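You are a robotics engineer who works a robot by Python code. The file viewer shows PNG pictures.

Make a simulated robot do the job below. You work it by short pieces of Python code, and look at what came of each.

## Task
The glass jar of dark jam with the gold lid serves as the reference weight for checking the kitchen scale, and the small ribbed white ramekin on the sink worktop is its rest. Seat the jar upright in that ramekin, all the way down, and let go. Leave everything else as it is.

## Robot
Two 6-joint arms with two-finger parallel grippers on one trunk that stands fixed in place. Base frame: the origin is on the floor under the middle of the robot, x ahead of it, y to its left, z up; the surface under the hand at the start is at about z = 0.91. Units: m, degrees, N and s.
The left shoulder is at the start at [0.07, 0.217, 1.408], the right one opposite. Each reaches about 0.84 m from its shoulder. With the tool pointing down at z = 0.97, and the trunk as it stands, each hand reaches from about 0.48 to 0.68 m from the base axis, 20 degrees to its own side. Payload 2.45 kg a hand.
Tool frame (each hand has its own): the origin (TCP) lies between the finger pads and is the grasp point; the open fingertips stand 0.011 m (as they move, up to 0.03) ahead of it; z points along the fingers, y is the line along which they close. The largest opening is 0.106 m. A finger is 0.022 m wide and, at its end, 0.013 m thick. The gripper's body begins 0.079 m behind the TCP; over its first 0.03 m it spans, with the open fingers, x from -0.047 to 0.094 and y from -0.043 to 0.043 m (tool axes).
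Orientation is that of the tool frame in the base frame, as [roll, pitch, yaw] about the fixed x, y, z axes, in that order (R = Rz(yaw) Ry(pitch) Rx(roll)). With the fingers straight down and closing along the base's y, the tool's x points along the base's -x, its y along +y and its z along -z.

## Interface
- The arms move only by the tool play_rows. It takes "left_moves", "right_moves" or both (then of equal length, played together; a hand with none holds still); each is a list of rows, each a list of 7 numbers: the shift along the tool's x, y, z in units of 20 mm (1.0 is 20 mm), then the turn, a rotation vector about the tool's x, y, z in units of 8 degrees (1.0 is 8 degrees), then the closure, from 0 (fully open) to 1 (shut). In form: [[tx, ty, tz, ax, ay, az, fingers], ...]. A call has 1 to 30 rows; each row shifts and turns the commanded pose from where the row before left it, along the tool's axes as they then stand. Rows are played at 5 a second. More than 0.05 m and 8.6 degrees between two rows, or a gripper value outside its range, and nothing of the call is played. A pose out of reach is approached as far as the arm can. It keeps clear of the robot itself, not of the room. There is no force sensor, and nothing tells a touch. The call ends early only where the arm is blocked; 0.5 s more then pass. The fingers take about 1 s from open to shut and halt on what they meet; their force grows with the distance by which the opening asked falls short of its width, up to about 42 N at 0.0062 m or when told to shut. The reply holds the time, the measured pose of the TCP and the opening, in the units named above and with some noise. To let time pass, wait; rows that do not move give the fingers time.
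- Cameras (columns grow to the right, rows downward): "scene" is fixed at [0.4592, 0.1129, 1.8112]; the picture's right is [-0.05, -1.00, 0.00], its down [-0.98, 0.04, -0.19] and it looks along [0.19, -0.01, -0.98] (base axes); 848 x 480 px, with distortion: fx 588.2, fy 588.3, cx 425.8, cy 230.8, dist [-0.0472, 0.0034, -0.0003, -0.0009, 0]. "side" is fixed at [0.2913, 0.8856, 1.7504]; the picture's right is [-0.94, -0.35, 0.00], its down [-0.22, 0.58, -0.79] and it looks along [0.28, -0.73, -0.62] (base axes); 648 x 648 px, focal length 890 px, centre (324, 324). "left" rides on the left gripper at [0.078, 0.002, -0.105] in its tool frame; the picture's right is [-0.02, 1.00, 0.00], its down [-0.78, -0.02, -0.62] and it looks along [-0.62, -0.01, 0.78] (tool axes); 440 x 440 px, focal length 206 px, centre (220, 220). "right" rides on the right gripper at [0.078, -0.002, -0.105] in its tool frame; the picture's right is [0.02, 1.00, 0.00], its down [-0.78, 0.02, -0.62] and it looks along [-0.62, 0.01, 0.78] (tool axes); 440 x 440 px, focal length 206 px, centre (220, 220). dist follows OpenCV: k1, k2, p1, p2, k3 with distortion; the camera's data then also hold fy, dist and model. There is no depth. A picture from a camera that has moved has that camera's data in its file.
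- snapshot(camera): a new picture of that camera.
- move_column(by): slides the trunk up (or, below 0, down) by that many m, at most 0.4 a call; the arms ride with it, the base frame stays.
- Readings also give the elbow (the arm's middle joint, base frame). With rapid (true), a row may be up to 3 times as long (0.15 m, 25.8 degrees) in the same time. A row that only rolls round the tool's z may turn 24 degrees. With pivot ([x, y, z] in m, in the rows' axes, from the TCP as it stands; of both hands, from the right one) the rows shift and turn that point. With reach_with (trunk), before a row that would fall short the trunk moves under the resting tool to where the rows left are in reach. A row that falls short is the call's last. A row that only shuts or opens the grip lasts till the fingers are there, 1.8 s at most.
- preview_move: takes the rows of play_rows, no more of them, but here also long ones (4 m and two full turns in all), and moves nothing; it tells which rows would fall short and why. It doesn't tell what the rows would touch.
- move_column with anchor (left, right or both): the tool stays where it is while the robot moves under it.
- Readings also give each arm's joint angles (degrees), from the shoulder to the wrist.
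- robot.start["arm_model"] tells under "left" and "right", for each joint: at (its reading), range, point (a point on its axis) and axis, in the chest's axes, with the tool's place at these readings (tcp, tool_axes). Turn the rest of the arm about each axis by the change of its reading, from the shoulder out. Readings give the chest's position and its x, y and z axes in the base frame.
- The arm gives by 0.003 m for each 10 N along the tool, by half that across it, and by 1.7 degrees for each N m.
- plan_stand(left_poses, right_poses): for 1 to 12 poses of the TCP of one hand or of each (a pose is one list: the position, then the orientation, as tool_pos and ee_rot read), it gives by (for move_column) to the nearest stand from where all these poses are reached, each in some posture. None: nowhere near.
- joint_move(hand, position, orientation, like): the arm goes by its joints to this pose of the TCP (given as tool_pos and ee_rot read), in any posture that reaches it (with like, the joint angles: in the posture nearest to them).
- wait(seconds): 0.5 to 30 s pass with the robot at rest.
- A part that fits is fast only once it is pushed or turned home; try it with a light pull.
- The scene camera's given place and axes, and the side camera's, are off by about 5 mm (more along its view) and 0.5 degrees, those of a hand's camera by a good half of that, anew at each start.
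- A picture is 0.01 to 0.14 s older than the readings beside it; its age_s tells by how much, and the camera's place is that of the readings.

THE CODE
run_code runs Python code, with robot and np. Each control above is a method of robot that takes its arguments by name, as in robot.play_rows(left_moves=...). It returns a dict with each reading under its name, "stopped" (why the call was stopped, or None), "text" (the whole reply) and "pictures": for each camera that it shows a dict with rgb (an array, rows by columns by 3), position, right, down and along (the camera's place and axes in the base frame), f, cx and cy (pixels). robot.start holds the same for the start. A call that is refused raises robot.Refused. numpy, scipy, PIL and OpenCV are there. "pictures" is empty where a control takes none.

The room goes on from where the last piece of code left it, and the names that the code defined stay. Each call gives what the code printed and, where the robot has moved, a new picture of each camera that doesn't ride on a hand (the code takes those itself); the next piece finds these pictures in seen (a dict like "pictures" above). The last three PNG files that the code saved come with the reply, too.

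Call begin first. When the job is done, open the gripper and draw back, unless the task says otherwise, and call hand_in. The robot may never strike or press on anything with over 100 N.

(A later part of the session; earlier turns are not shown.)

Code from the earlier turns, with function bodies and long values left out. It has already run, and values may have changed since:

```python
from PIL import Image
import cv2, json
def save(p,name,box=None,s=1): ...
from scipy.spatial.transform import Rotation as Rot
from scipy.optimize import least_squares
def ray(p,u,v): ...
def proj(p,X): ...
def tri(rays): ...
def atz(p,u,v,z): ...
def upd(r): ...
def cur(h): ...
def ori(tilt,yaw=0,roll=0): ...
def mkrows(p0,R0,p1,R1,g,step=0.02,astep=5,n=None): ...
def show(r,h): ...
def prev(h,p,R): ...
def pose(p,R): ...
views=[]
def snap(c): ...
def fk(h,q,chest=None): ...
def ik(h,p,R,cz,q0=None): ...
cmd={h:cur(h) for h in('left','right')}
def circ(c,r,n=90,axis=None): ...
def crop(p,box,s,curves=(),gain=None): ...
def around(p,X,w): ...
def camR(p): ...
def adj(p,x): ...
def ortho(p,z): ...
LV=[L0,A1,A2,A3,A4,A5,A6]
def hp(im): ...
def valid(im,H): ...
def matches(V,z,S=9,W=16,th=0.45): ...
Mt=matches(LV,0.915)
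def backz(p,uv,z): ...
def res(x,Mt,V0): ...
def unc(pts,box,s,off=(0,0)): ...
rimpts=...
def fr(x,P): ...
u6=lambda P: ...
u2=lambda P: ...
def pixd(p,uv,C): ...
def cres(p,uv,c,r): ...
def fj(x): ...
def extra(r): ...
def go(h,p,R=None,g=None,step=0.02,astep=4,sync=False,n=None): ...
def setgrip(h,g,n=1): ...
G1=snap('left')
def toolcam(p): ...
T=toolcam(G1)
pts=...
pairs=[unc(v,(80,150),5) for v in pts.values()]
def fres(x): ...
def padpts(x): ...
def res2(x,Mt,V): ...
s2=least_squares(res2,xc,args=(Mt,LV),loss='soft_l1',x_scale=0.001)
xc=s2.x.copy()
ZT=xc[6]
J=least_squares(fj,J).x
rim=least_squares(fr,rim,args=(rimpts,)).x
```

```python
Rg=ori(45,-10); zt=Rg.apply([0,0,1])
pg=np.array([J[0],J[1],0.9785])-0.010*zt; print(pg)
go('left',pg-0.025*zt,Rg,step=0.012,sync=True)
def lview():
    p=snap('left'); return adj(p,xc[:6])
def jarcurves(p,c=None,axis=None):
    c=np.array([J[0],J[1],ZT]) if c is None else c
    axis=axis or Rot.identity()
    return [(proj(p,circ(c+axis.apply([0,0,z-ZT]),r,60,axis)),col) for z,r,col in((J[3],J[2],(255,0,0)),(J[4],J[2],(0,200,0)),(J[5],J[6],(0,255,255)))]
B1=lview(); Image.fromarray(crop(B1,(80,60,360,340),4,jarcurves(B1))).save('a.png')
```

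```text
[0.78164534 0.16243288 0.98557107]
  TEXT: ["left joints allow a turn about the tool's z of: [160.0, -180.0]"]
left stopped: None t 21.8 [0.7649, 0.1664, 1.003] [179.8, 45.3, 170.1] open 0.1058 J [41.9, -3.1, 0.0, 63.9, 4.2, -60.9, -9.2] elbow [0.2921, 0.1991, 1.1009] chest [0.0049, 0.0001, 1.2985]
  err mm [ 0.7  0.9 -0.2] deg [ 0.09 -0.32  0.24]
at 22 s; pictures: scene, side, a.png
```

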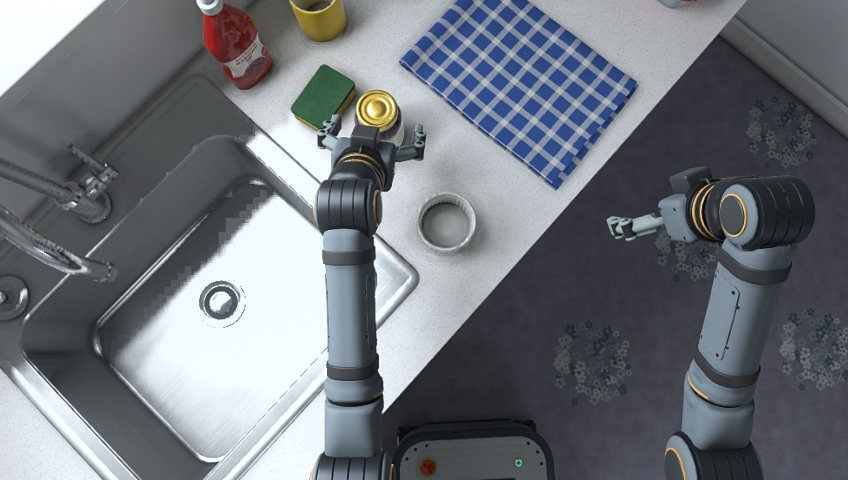

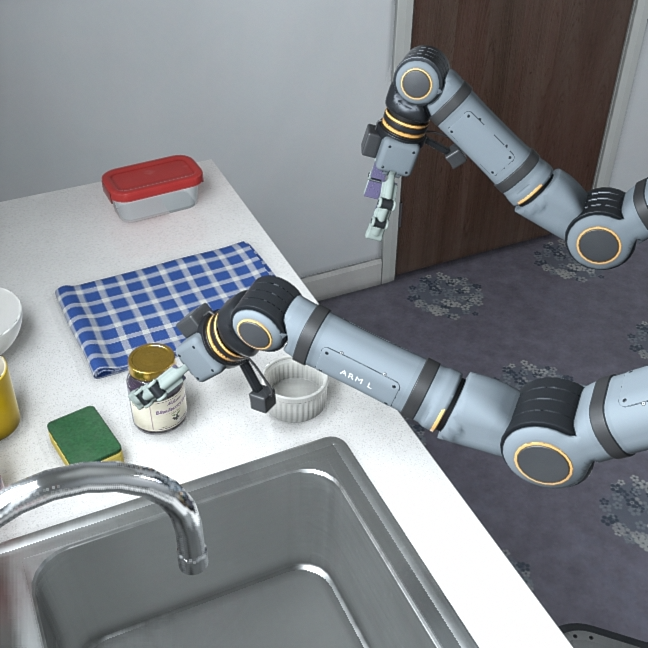

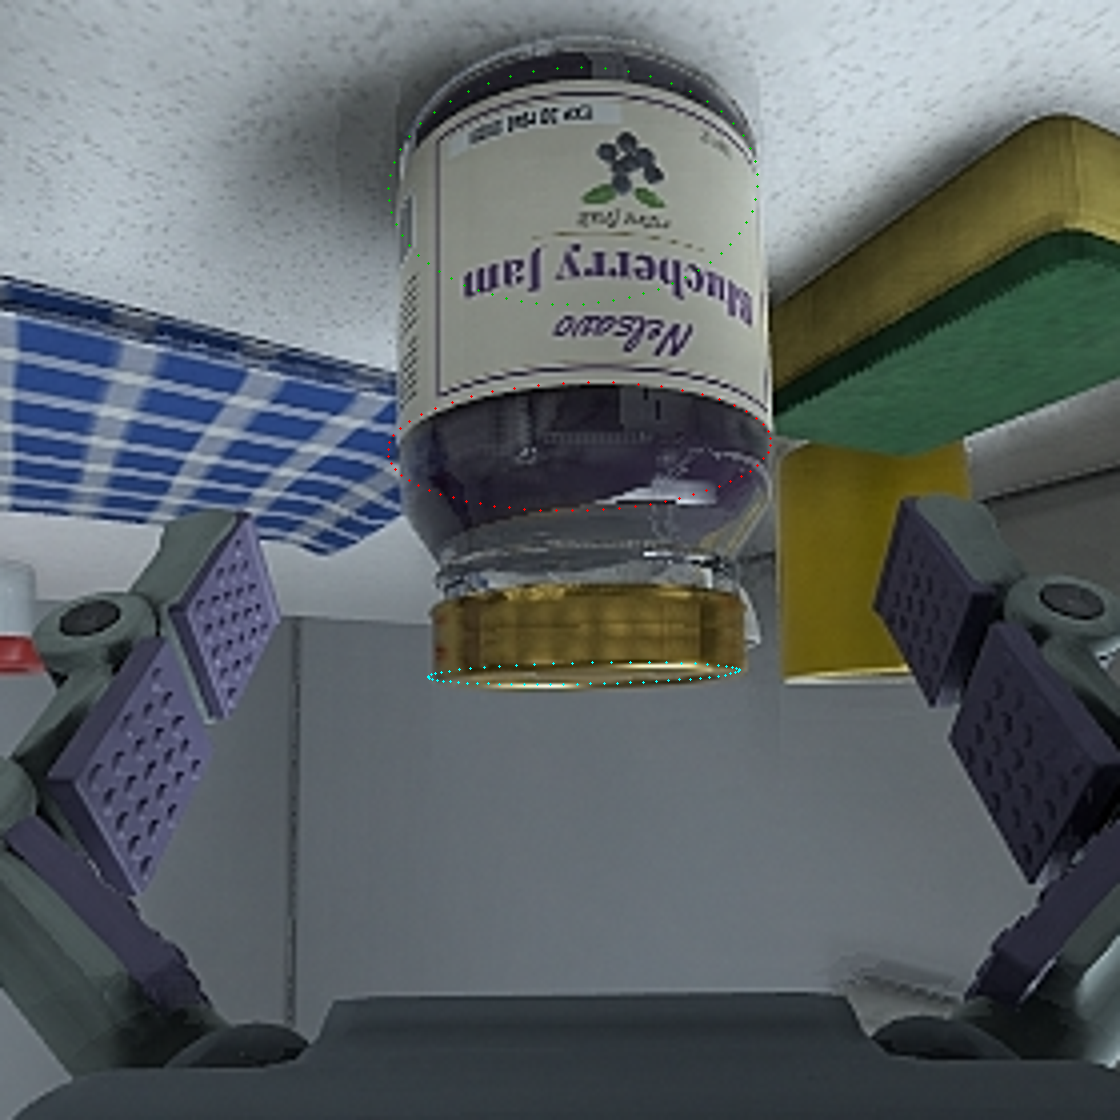

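```python
go('left',pg,Rg,step=0.008)
setgrip('left',0.24)
B2=lview()
for g in (0.30,0.34,0.38,0.5): setgrip('left',g)
B3=lview()
Image.fromarray(np.hstack([crop(B,(80,40,360,340),3,jarcurves(B)) for B in (B2,B3)])).save('a.png')
```

```text
TEXT: ["left joints allow a turn about the tool's z of: [160.0, -180.0]"]
left stopped: None t 23.3 [0.7833, 0.163, 0.9844] [179.8, 45.3, 170.2] open 0.1058 J [45.9, -3.1, 0.0, 54.0, 4.4, -54.8, -9.5] elbow [0.3011, 0.1985, 1.1137] chest [0.0051, -0.0012, 1.3001]
  err mm [ 1.7  0.6 -1.2] deg [ 0.09 -0.32  0.34]
  TEXT: ["left joints allow a turn about the tool's z of: [160.0, -180.0]"]
left stopped: None t 24.0 [0.783, 0.163, 0.984] [-179.5, 45.2, 170.7] open 0.0808 J [45.9, -3.0, 0.0, 54.0, 5.0, -54.9, -9.5] elbow [0.3039, 0.1993, 1.1152] chest [0.0052, -0.0013, 1.3001]
  TEXT: ["left joints allow a turn about the tool's z of: [160.0, -180.0]"]
left stopped: None t 24.6 [0.782, 0.163, 0.9863] [-179.5, 45.1, 170.7] open 0.074 J [45.8, -3.0, 0.0, 54.2, 5.0, -55.1, -9.4] elbow [0.3039, 0.1993, 1.1152] chest [0.0051, -0.0012, 1.3001]
  TEXT: ["left joints allow a turn about the tool's z of: [160.0, -180.0]"]
left stopped: None t 25.2 [0.7814, 0.1628, 0.9864] [-179.6, 45.1, 170.7] open 0.0697 J [46.0, -3.0, 0.0, 53.8, 4.9, -55.0, -9.4] elbow [0.3051, 0.2033, 1.1143] chest [0.005, -0.0011, 1.3001]
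  TEXT: ["left joints allow a turn about the tool's z of: [160.0, -180.0]"]
left stopped: None t 25.8 [0.7813, 0.1628, 0.9864] [-179.6, 45.1, 170.7] open 0.0697 J [46.0, -3.0, 0.0, 53.9, 4.9, -55.0, -9.4] elbow [0.3051, 0.2033, 1.1143] chest [0.0052, -0.0011, 1.3001]
  TEXT: ["left joints allow a turn about the tool's z of: [160.0, -180.0]"]
left stopped: None t 26.2 [0.7813, 0.1629, 0.9865] [-179.6, 45.1, 170.7] open 0.0697 J [46.0, -3.0, 0.0, 54.0, 4.9, -55.0, -9.4] elbow [0.3051, 0.2033, 1.1143] chest [0.0052, -0.0012, 1.3001]
at 26 s; pictures: scene, side, a.png
```

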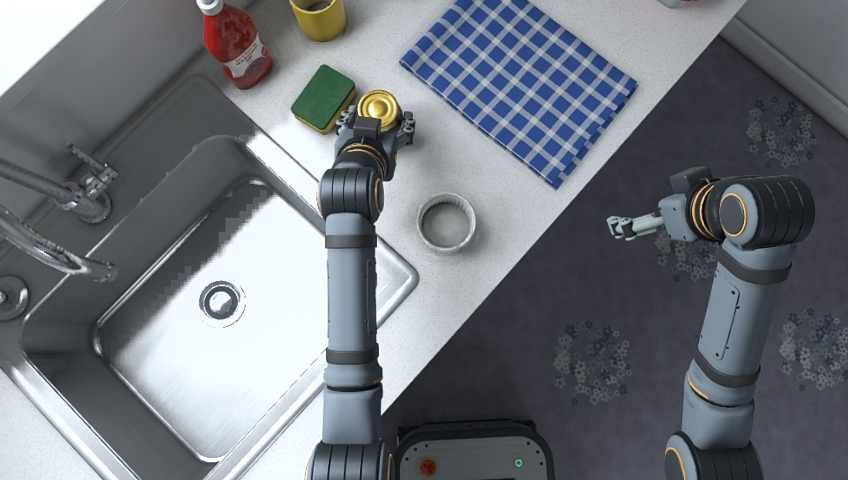

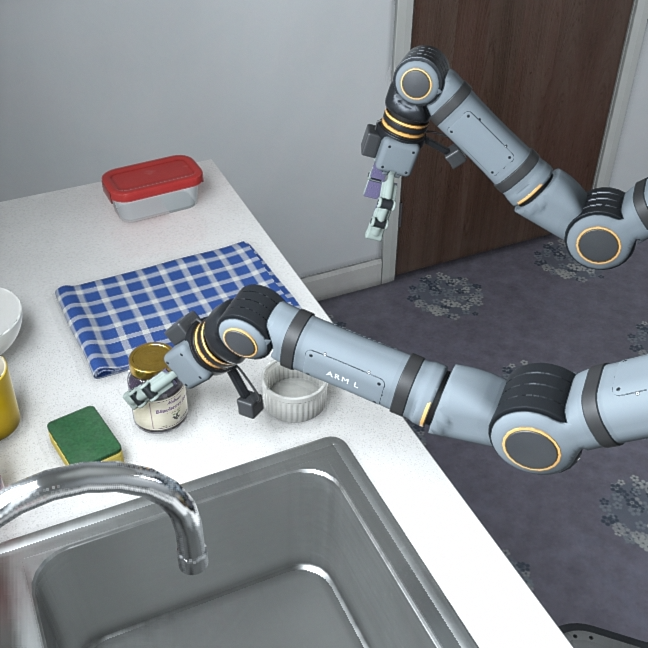

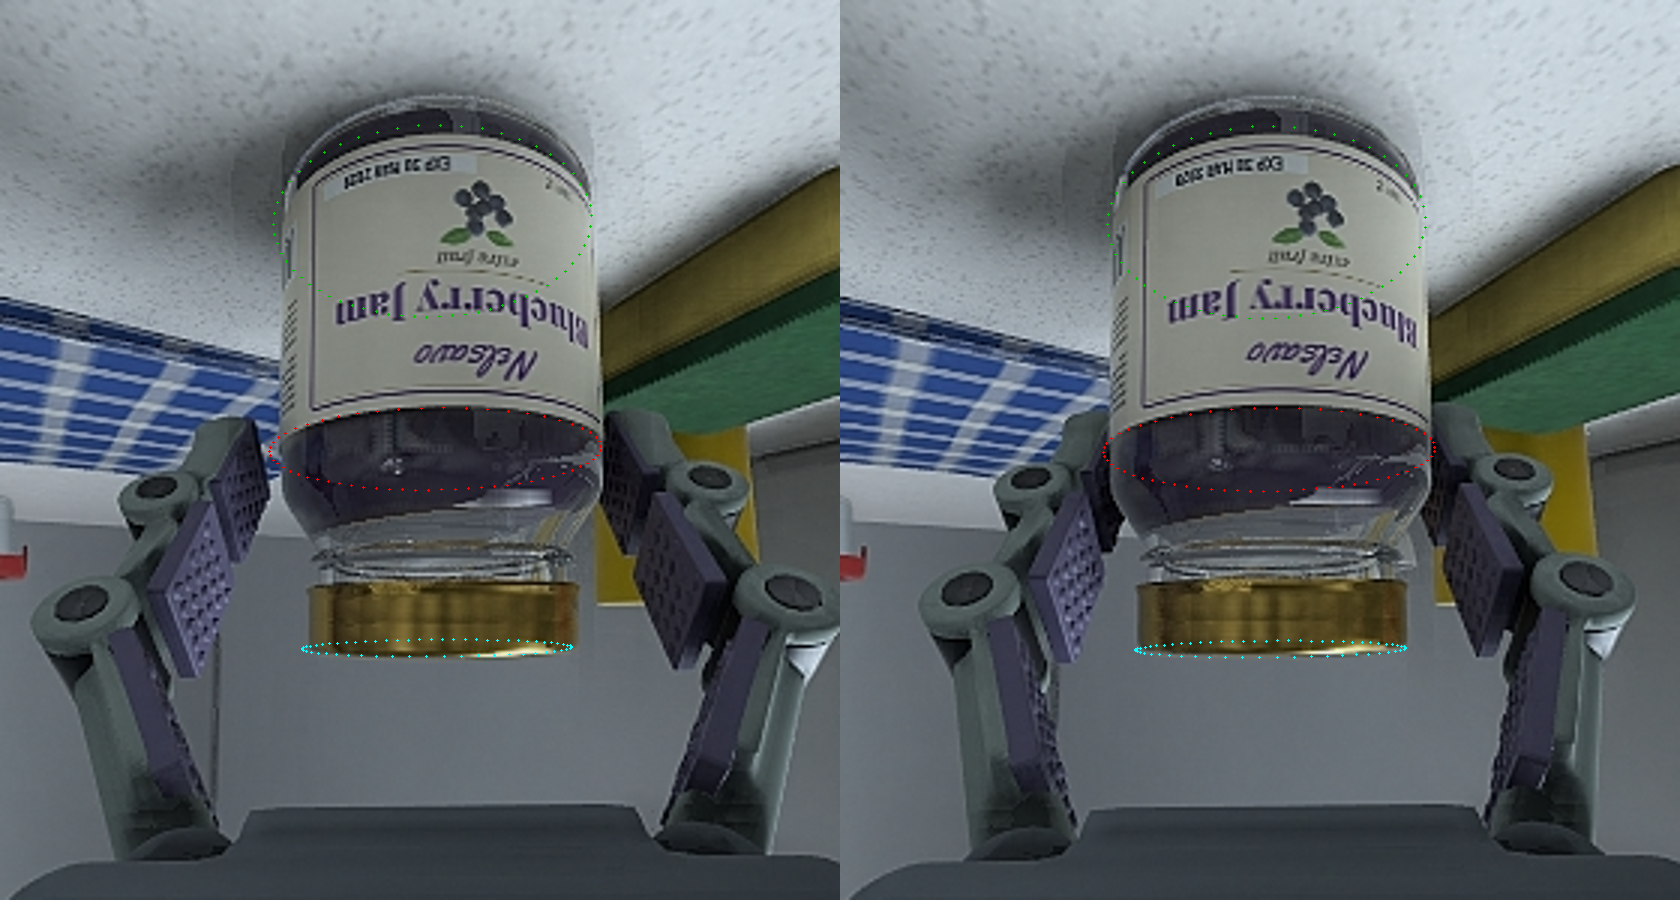

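```python
tg,Rgm=cur('left')
jc_t=Rgm.inv().apply(np.array([J[0],J[1],ZT])-tg); ja_t=Rgm.inv()
go('left',pg+[0,0,0.012],Rg,step=0.004)
go('left',pg+[-0.01,0,0.075],Rg,step=0.012)
B4=lview()
t,R=B4['tool']
Image.fromarray(np.hstack([crop(B3,(130,50,310,280),4,jarcurves(B3)),crop(B4,(130,50,310,280),4,jarcurves(B4,t+R.apply(jc_t),R*ja_t))])).save('a.png')
```

```text
TEXT: ["left joints allow a turn about the tool's z of: [160.0, -180.0]"]
left stopped: None t 28.3 [0.7825, 0.1634, 0.9979] [-179.4, 45.1, 170.6] open 0.0697 J [46.2, -3.1, 0.0, 55.9, 4.7, -57.4, -9.1] elbow [0.3064, 0.199, 1.1164] chest [0.0073, 0.0005, 1.2993]
  err mm [0.9 1.  0.3] deg [-0.43 -0.03  0.18]
  TEXT: ["left joints allow a turn about the tool's z of: [160.0, -180.0]"]
left stopped: None t 30.0 [0.7703, 0.1638, 1.0612] [-179.6, 45.1, 170.8] open 0.0697 J [46.7, -3.4, 0.0, 66.5, 3.9, -68.3, -8.0] elbow [0.3069, 0.1973, 1.1178] chest [0.0073, 0.0005, 1.2993]
  err mm [-1.3  1.4  0.6] deg [-0.3  -0.05  0.52]
at 30 s; pictures: scene, side, a.png
```

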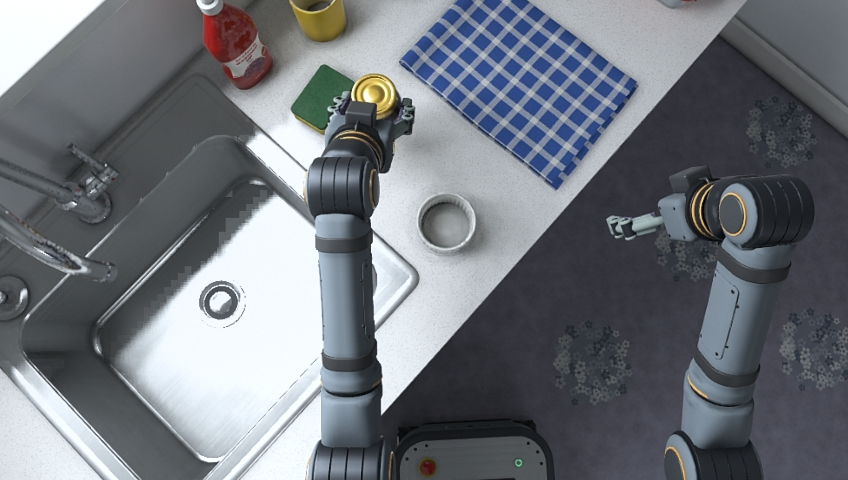

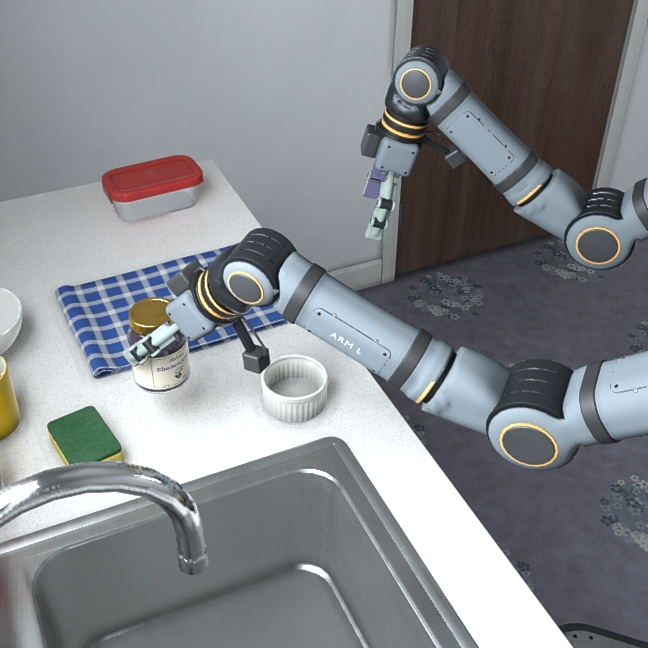

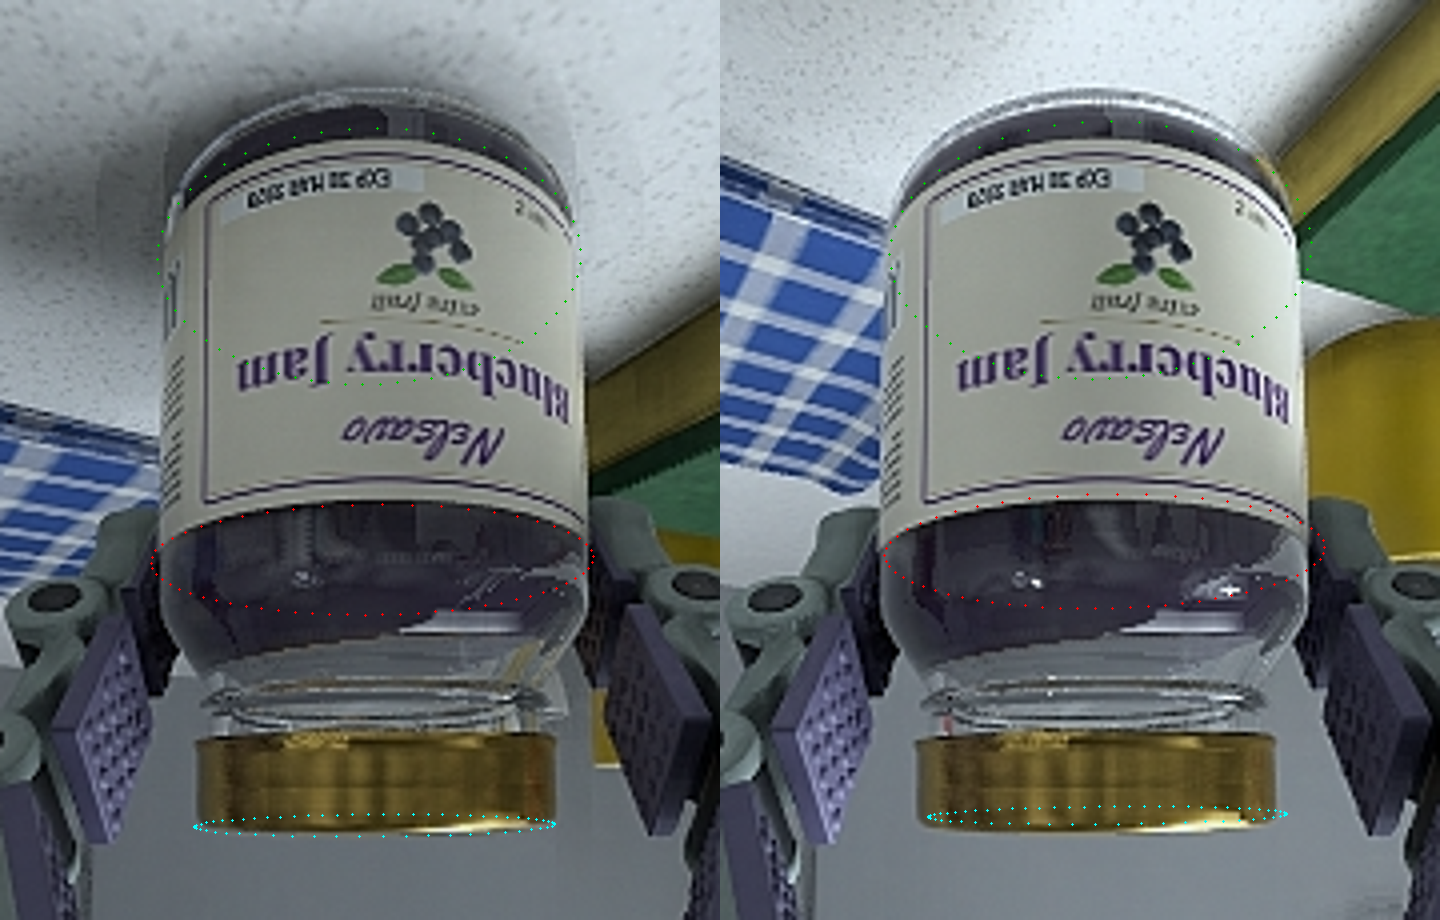

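```python
def extra(r):
    ks=('time','left_','right_','trunk travel','chest','left joints allow','right joints allow')
    t=[l for l in r['text'].split('\n') if not l.startswith(ks)]
    if t: print('  TEXT:',t)
for p in (G1,B1,B2,B3,B4): print(toolcam(views[[id(v['rgb']) for v in views].index(id(p['rgb']))])['position'].round(4))
Rp=ori(45,-50)
ph=np.array([rim[0],rim[1],0.987])-Rp.apply(jc_t); print(jc_t,ph)
prev('left',ph,Rp)
go('left',ph,Rp,step=0.012,astep=3)
r=upd(robot.wait(seconds=0.5)); show(r,'left')
B5=lview(); t,R=B5['tool']
Image.fromarray(crop(B5,(100,0,340,280),4,jarcurves(B5,t+R.apply(jc_t),R*ja_t)+[(proj(B5,circ(rim[:3],rim[3])),(255,0,255))])).save('a.png')
```

```text
[ 0.075  -0.0007 -0.1083]
[ 0.075  -0.0027 -0.1099]
[ 0.0749 -0.0018 -0.1101]
[ 0.0754 -0.0003 -0.1071]
[ 0.0747 -0.0019 -0.1086]
[ 4.77790456e-02 -8.53601251e-05  5.81841115e-02] [0.6286878  0.07510778 1.06192727]
every row is in reach
left stopped: None t 33.4 [0.6279, 0.0751, 1.0623] [-179.7, 45.3, 130.4] open 0.0697 J [29.8, -4.5, 0.0, 95.2, 28.4, -91.6, -39.1] elbow [0.2418, 0.1925, 1.056] chest [0.0065, 0.0004, 1.3003]
  err mm [-0.8 -0.   0.4] deg [-0.37 -0.03  0.19]
left stopped: None t 33.9 [0.6279, 0.0753, 1.0622] [-179.9, 45.5, 130.3] open 0.0697 J [29.8, -4.5, 0.0, 95.2, 28.5, -91.6, -39.1] elbow [0.2418, 0.1925, 1.056] chest [0.0065, 0.0004, 1.3003]
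at 34 s; pictures: scene, side, a.png
```

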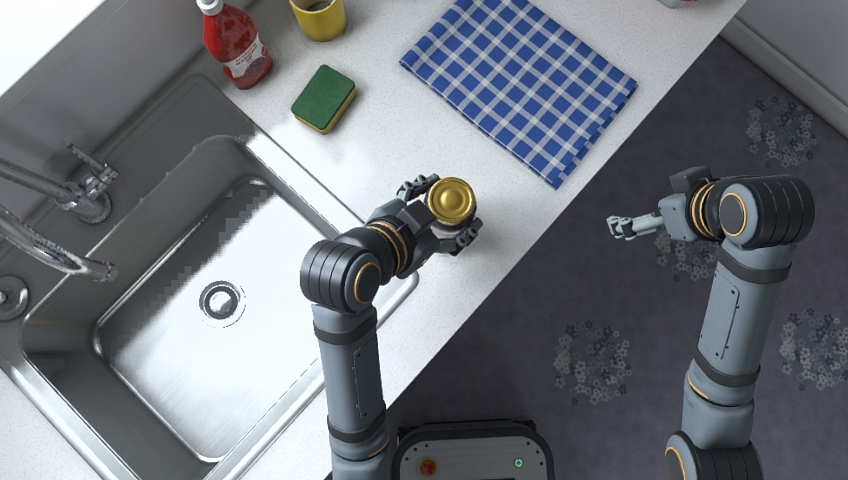

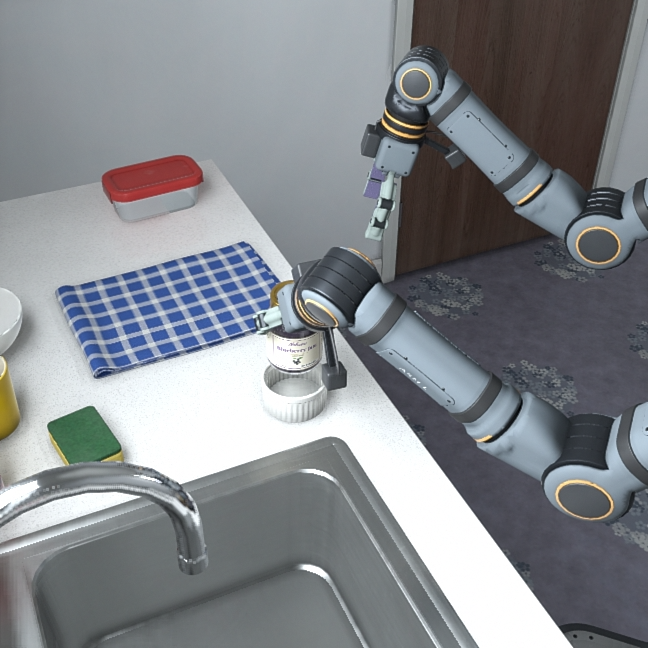

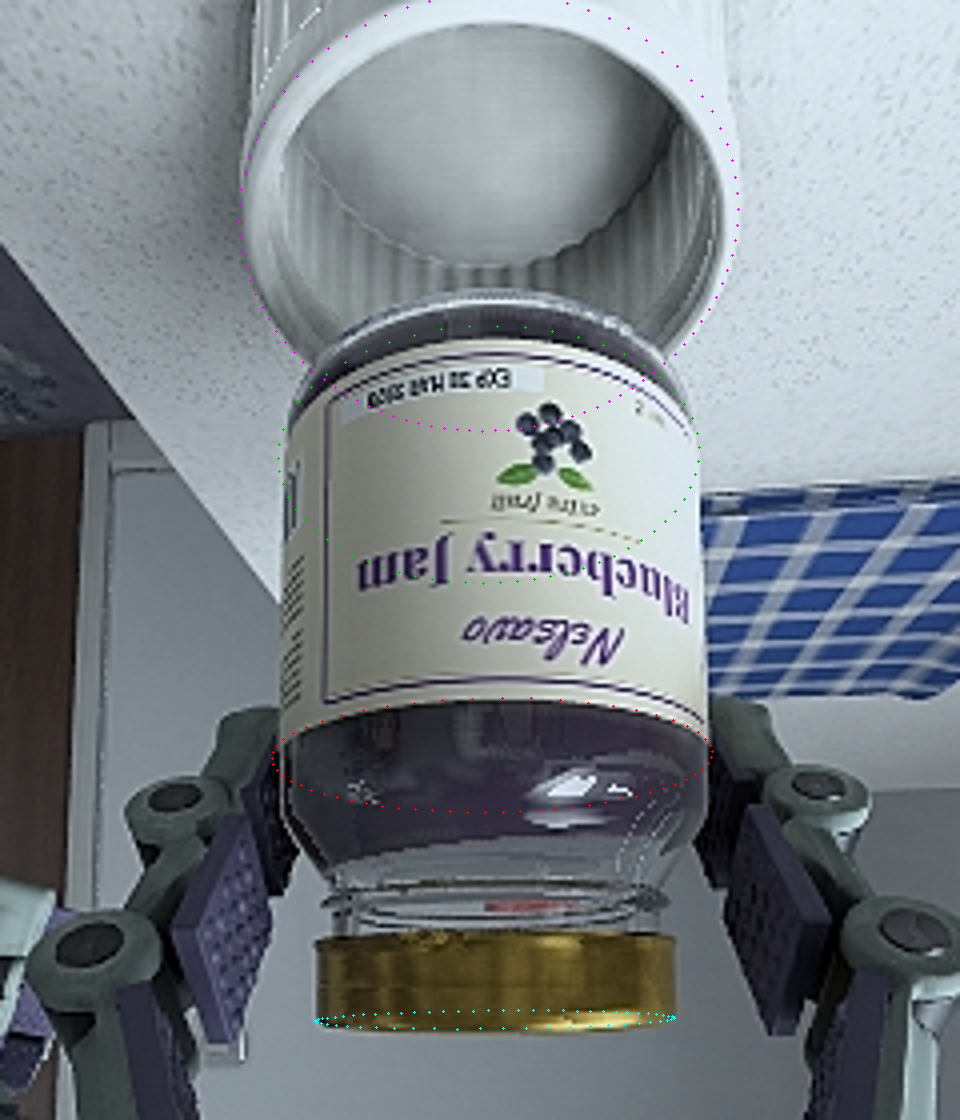

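```python
cmd['right']=cur('right')
pr=np.array([0.565,-0.065,1.02]); Rr=ori(38,48)
prev('right',pr,Rr)
q,e,pts_=ik('right',pr,Rr,1.30); print(q.round(0),e,np.round(pts_,2))
```

```text
right hand would fall short: row 6 (row 6: the arm would meet the robot's body; short by 0.022 m and 5.0 degrees; the last pose is in reach with the trunk moved by 0.15 m; with reach_with the robot looks for a place from which the rows are in reach)
[ 19. -13.   0. 105.  15. -97. -41.] 4.11297426138548e-12 [[ 0.07 -0.15  1.3 ]
 [ 0.07 -0.22  1.3 ]
 [ 0.1  -0.2   1.22]
 [ 0.19 -0.15  1.04]
 [ 0.29 -0.15  1.07]
 [ 0.48 -0.16  1.19]
 [ 0.5  -0.14  1.15]]
at 34 s; pictures: scene, side
```

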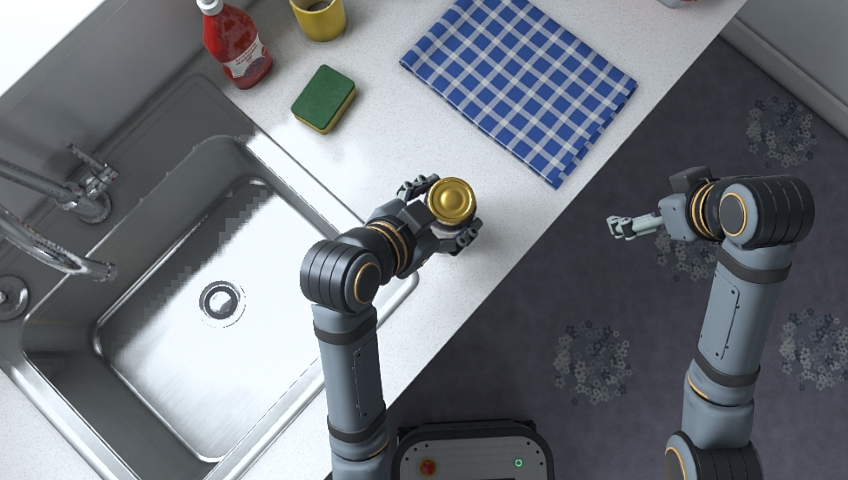

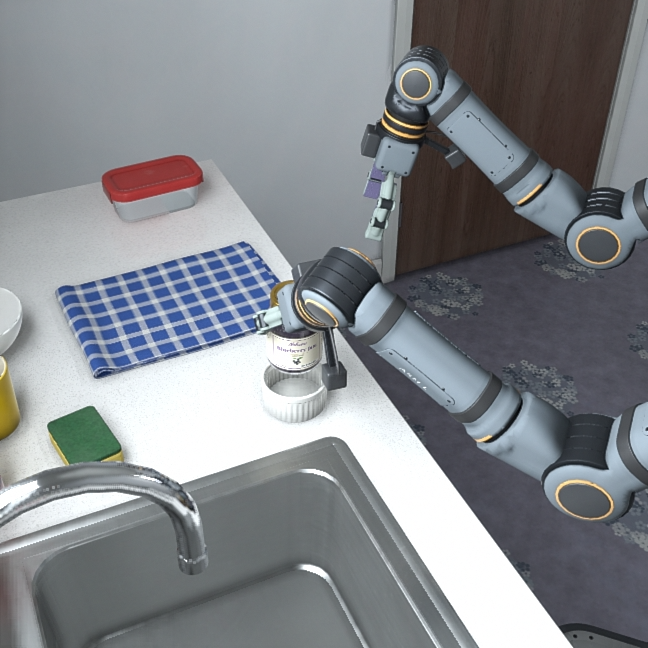

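```python
pr=np.array([0.59,-0.065,1.01]); Rr=ori(42,58)
p0,R0=cmd['right']
tx=robot.preview_move(right_moves=mkrows(p0,R0,pr,Rr,0,0.02,4))['text']; print(tx)
if tx.startswith('every'):
    go('right',pr,Rr)
    C1=snap('right'); save(C1,'a.png',None,2)
    b=around(C1,[rim[0],rim[1],1.0],90); Image.fromarray(crop(C1,b,6)).save('b.png'); print(b)
```

```text
every row is in reach
right stopped: None t 36.7 [0.5884, -0.0649, 1.0115] [179.9, 42.4, -122.2] open 0.1059 J [22.9, -5.6, 0.0, 97.0, 29.3, -93.5, -48.0] elbow [0.2105, -0.1864, 1.036] chest [0.0061, 0.0008, 1.3004]
  err mm [-1.6  0.1  1.5] deg [ 0.38 -0.15 -0.13]
(154, 135, 334, 315)
at 37 s; pictures: scene, side, a.png, b.png
```

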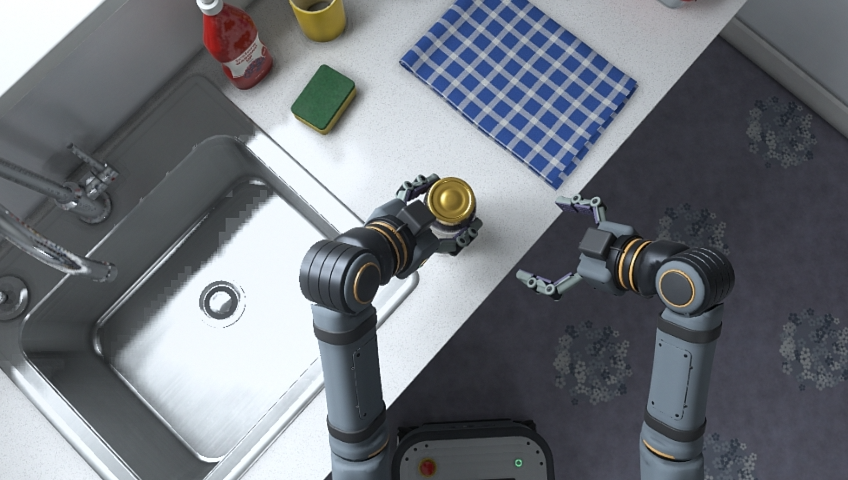

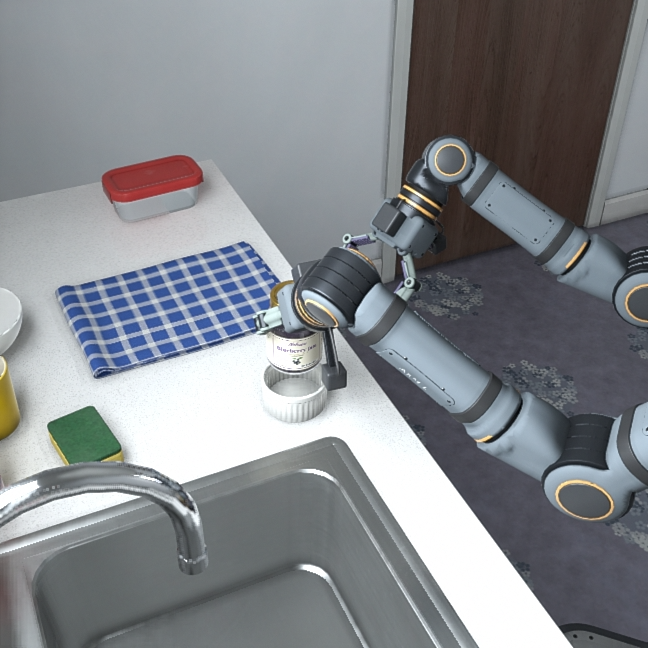

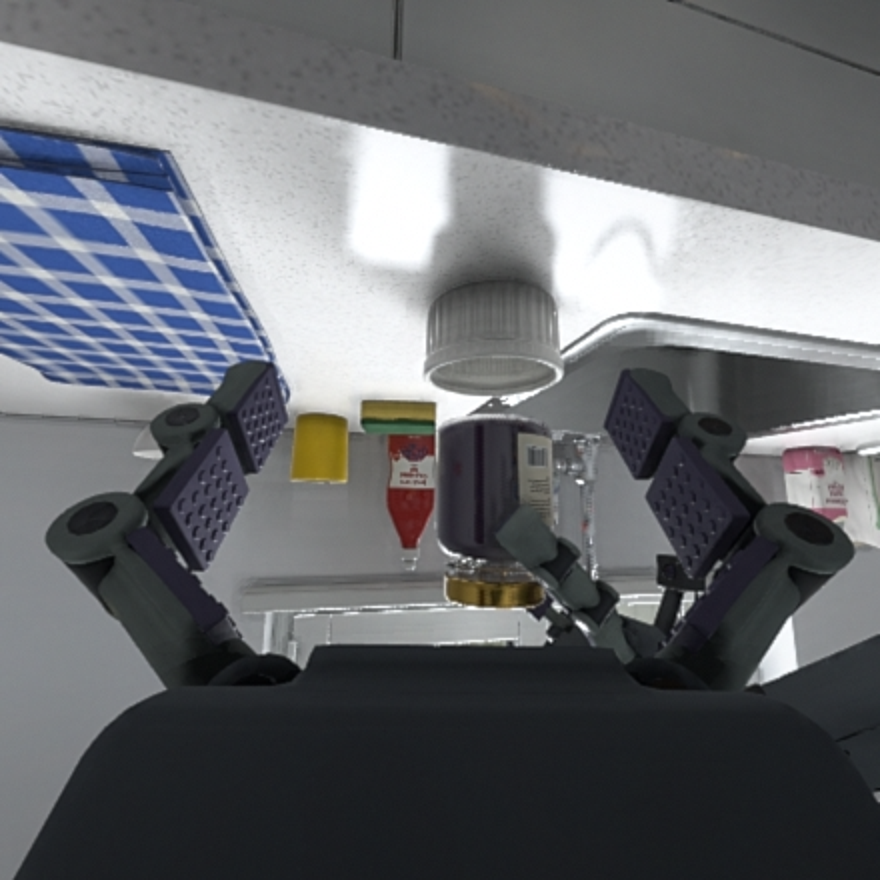

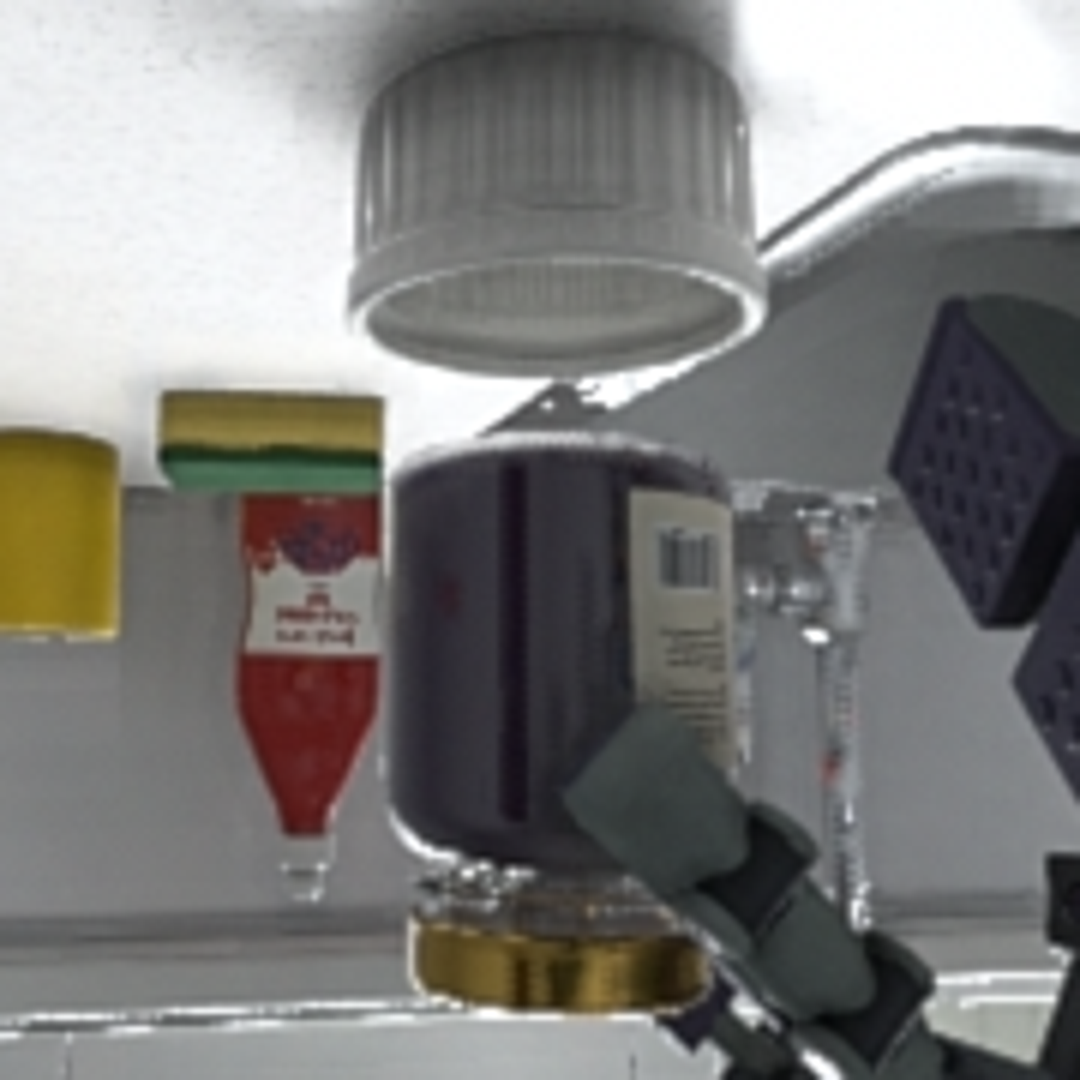

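```python
def rect(p,zlo=0.90,zhi=1.11,w=0.06,res=0.0002,grid=True):
    c=np.array([rim[0],rim[1]]); d=c-p['position'][:2]; d/=np.linalg.norm(d); n=np.array([d[1],-d[0]])
    a=np.arange(-w,w+res/2,res); z=np.arange(zhi,zlo,-res); A,Z=np.meshgrid(a,z)
    P=np.stack([c[0]+A.ravel()*n[0],c[1]+A.ravel()*n[1],Z.ravel()],1)
    uv=proj(p,P).astype(np.float32)
    im=cv2.remap(p['rgb'],uv[:,0].reshape(A.shape),uv[:,1].reshape(A.shape),cv2.INTER_CUBIC)
    if grid:
        for x in (-0.044,-0.036,0,0.036,0.044):
            im[::8,int(round((x+w)/res))]=(255,0,0)
    return im,n
B6=lview()
a,na=rect(B6); b,nb=rect(C1); print(na,nb)
Image.fromarray(np.hstack([a,b])).save('a.png')
```

```text
[-0.76153179 -0.64812756] [ 0.90973941 -0.41517973]
at 37 s; pictures: a.png
```

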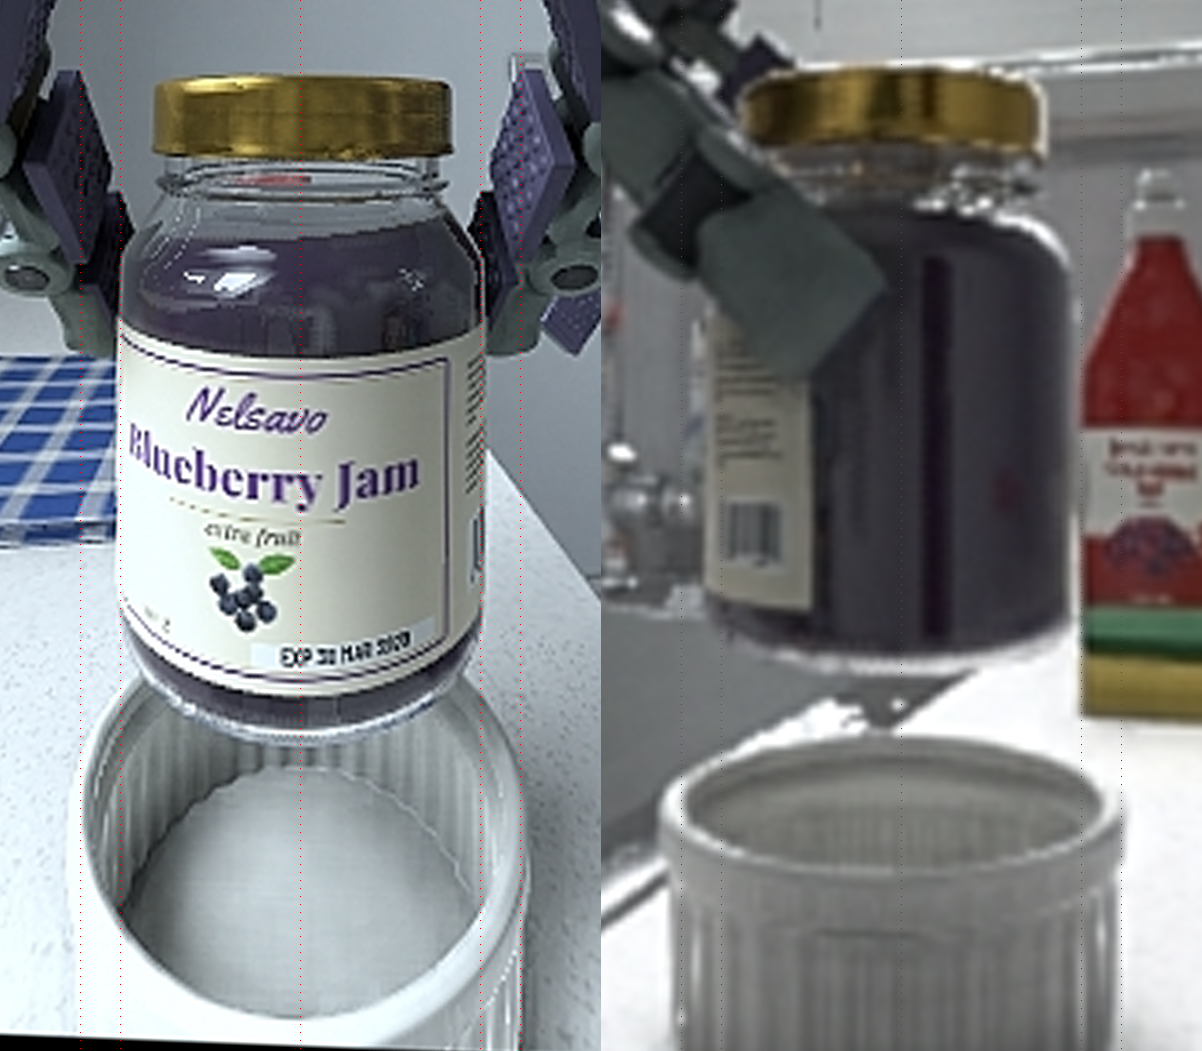

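```python
hist=[]
def look(name='a.png'):
    l=lview(); c=snap('right'); hist.append((cur('left'),l,c))
    a,_=rect(l,0.89,1.08); b,_=rect(c,0.89,1.08); Image.fromarray(np.hstack([a,b])).save(name)
go('left',ph-[0,0,0.02],Rp,step=0.005); look('a.png')
go('left',ph-[0,0,0.032],Rp,step=0.003); look('b.png')
```

```text
left stopped: None t 38.1 [0.6295, 0.0748, 1.0424] [-179.9, 45.2, 130.4] open 0.0697 J [28.1, -4.4, 0.0, 93.8, 28.5, -88.9, -40.7] elbow [0.2346, 0.1939, 1.053] chest [0.0062, 0.0007, 1.3003]
  err mm [ 0.8 -0.3  0.5] deg [-0.2  -0.08  0.33]
left stopped: None t 39.5 [0.6289, 0.0738, 1.03] [-179.9, 45.5, 130.3] open 0.0697 J [27.2, -4.4, 0.0, 92.9, 28.6, -87.4, -41.6] elbow [0.232, 0.1946, 1.0503] chest [0.0061, 0.0007, 1.3003]
  err mm [ 0.2 -1.3  0.1] deg [-0.43 -0.27  0.23]
at 39 s; pictures: scene, side, a.png, b.png
```

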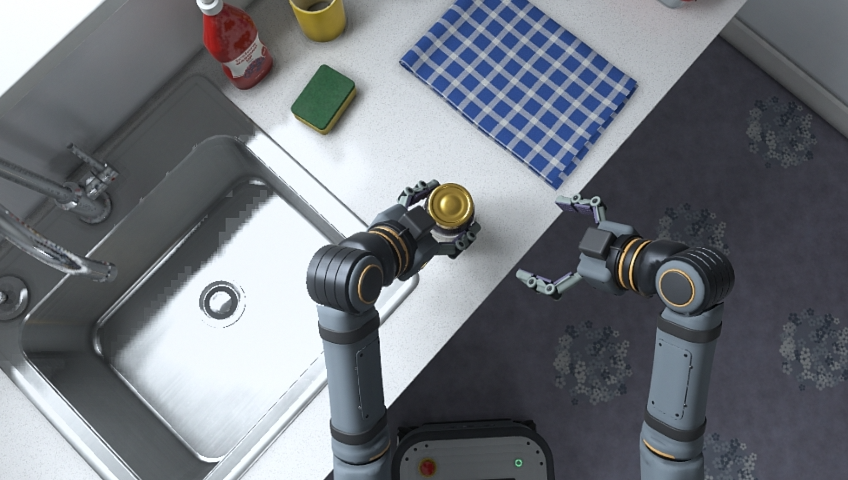

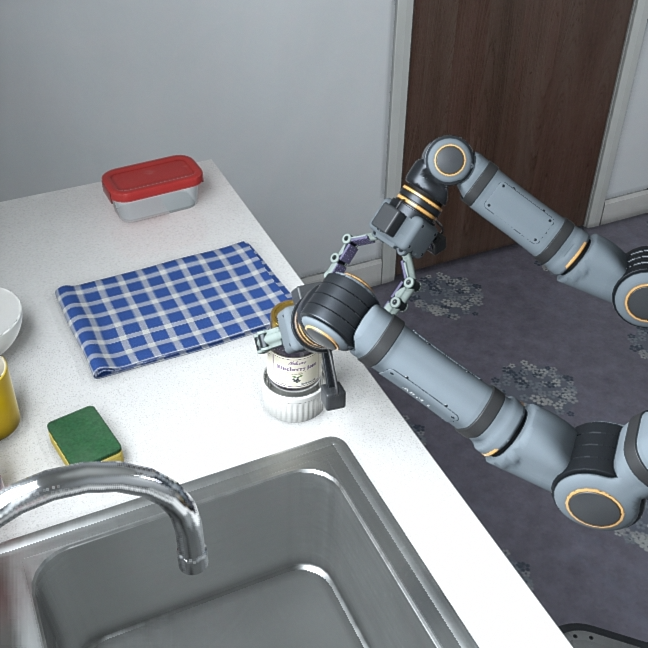

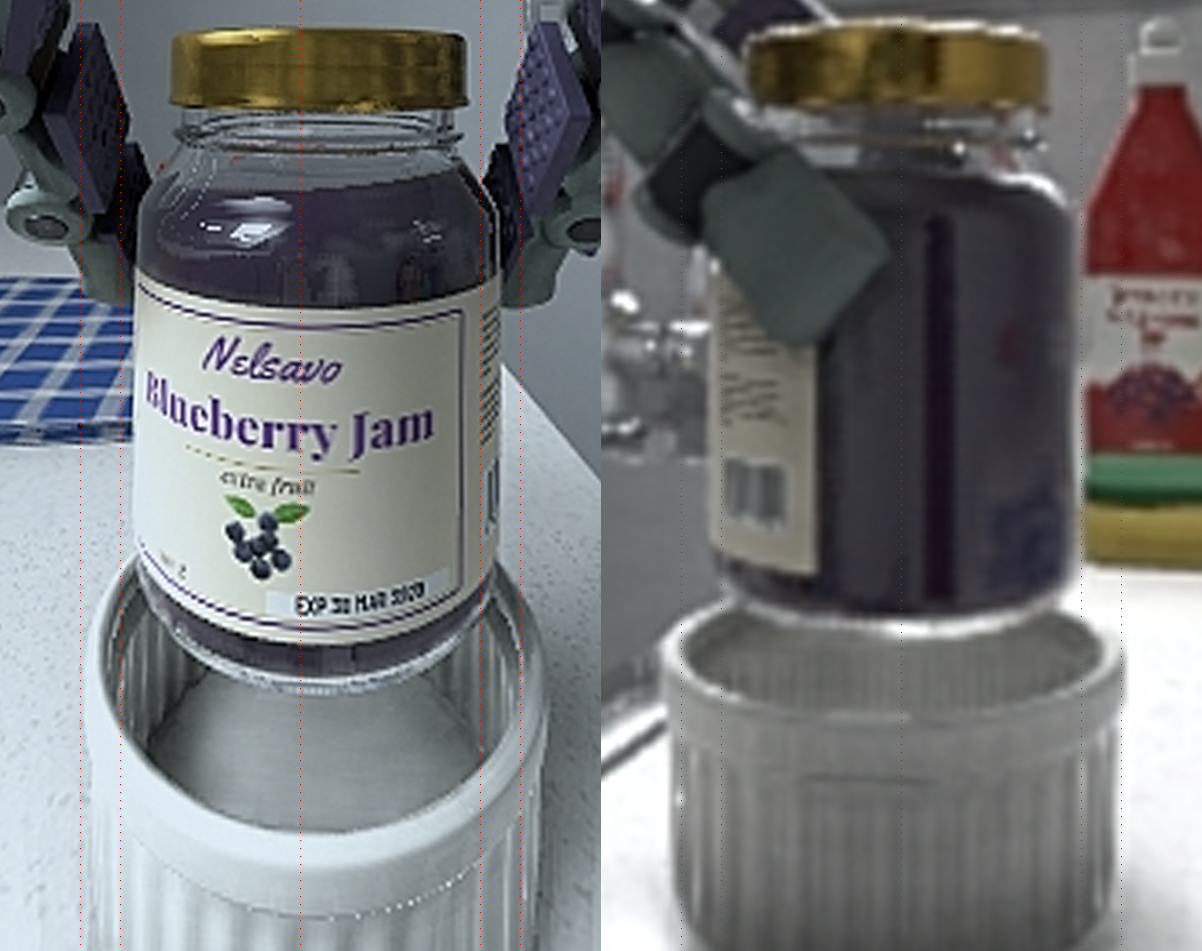

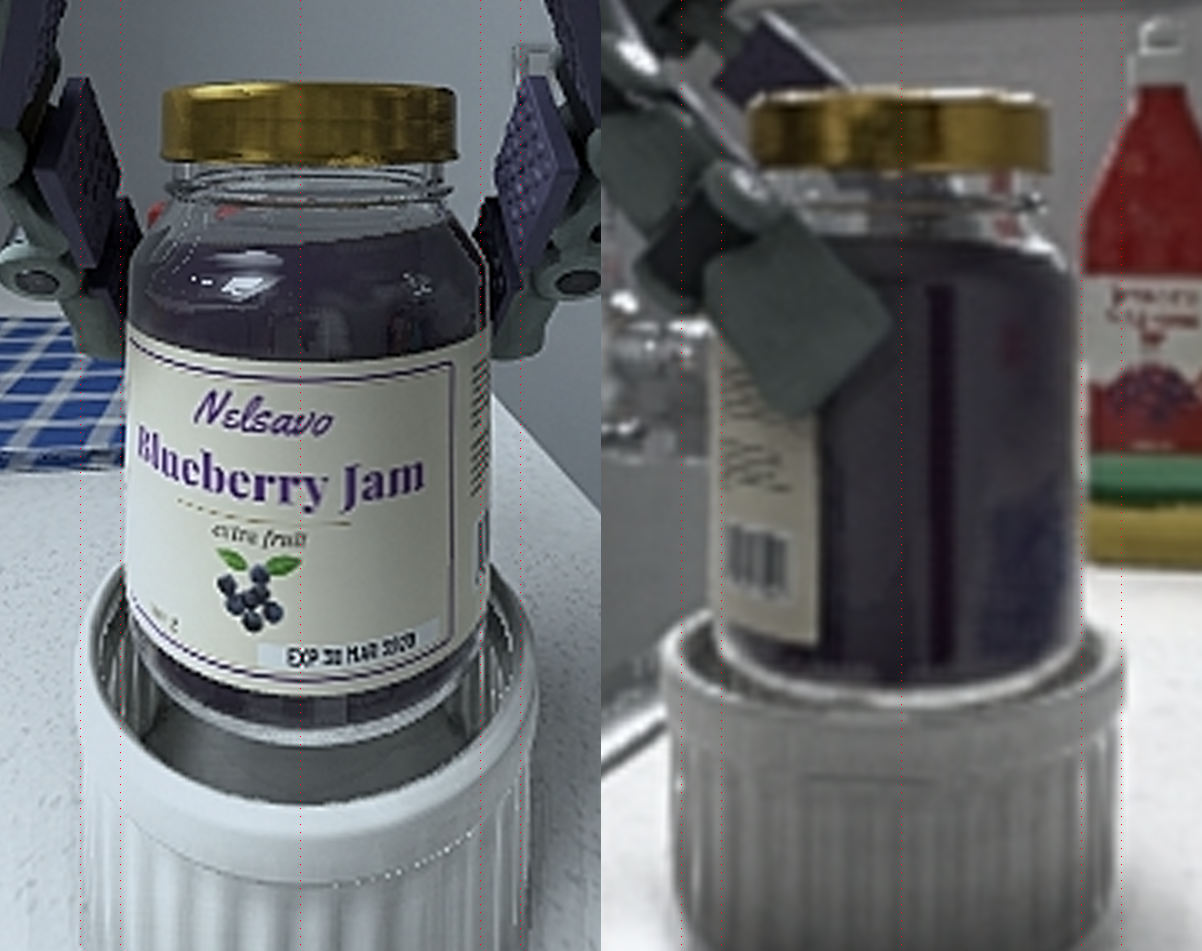

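```python
ph2=ph+np.array([-0.0007,0.0008,0])
go('left',ph2-[0,0,0.043],Rp,step=0.003); look('a.png')
go('left',ph2-[0,0,0.054],Rp,step=0.003); look('b.png')
```

```text
left stopped: None t 40.6 [0.6292, 0.0759, 1.0193] [-179.8, 45.2, 130.4] open 0.0697 J [26.1, -4.2, 0.0, 92.4, 28.8, -86.1, -42.4] elbow [0.2261, 0.1938, 1.0472] chest [0.0061, 0.0008, 1.3003]
  err mm [ 1.2 -0.   0.4] deg [-0.24 -0.02  0.26]
left stopped: None t 42.1 [0.6291, 0.075, 1.0094] [-179.9, 45.3, 130.2] open 0.0697 J [25.5, -4.1, 0.0, 91.3, 29.0, -84.6, -43.3] elbow [0.225, 0.1943, 1.0471] chest [0.0062, 0.0007, 1.3003]
  err mm [ 1.1 -0.9  1.5] deg [-0.27 -0.14  0.13]
at 42 s; pictures: scene, side, a.png, b.png
```

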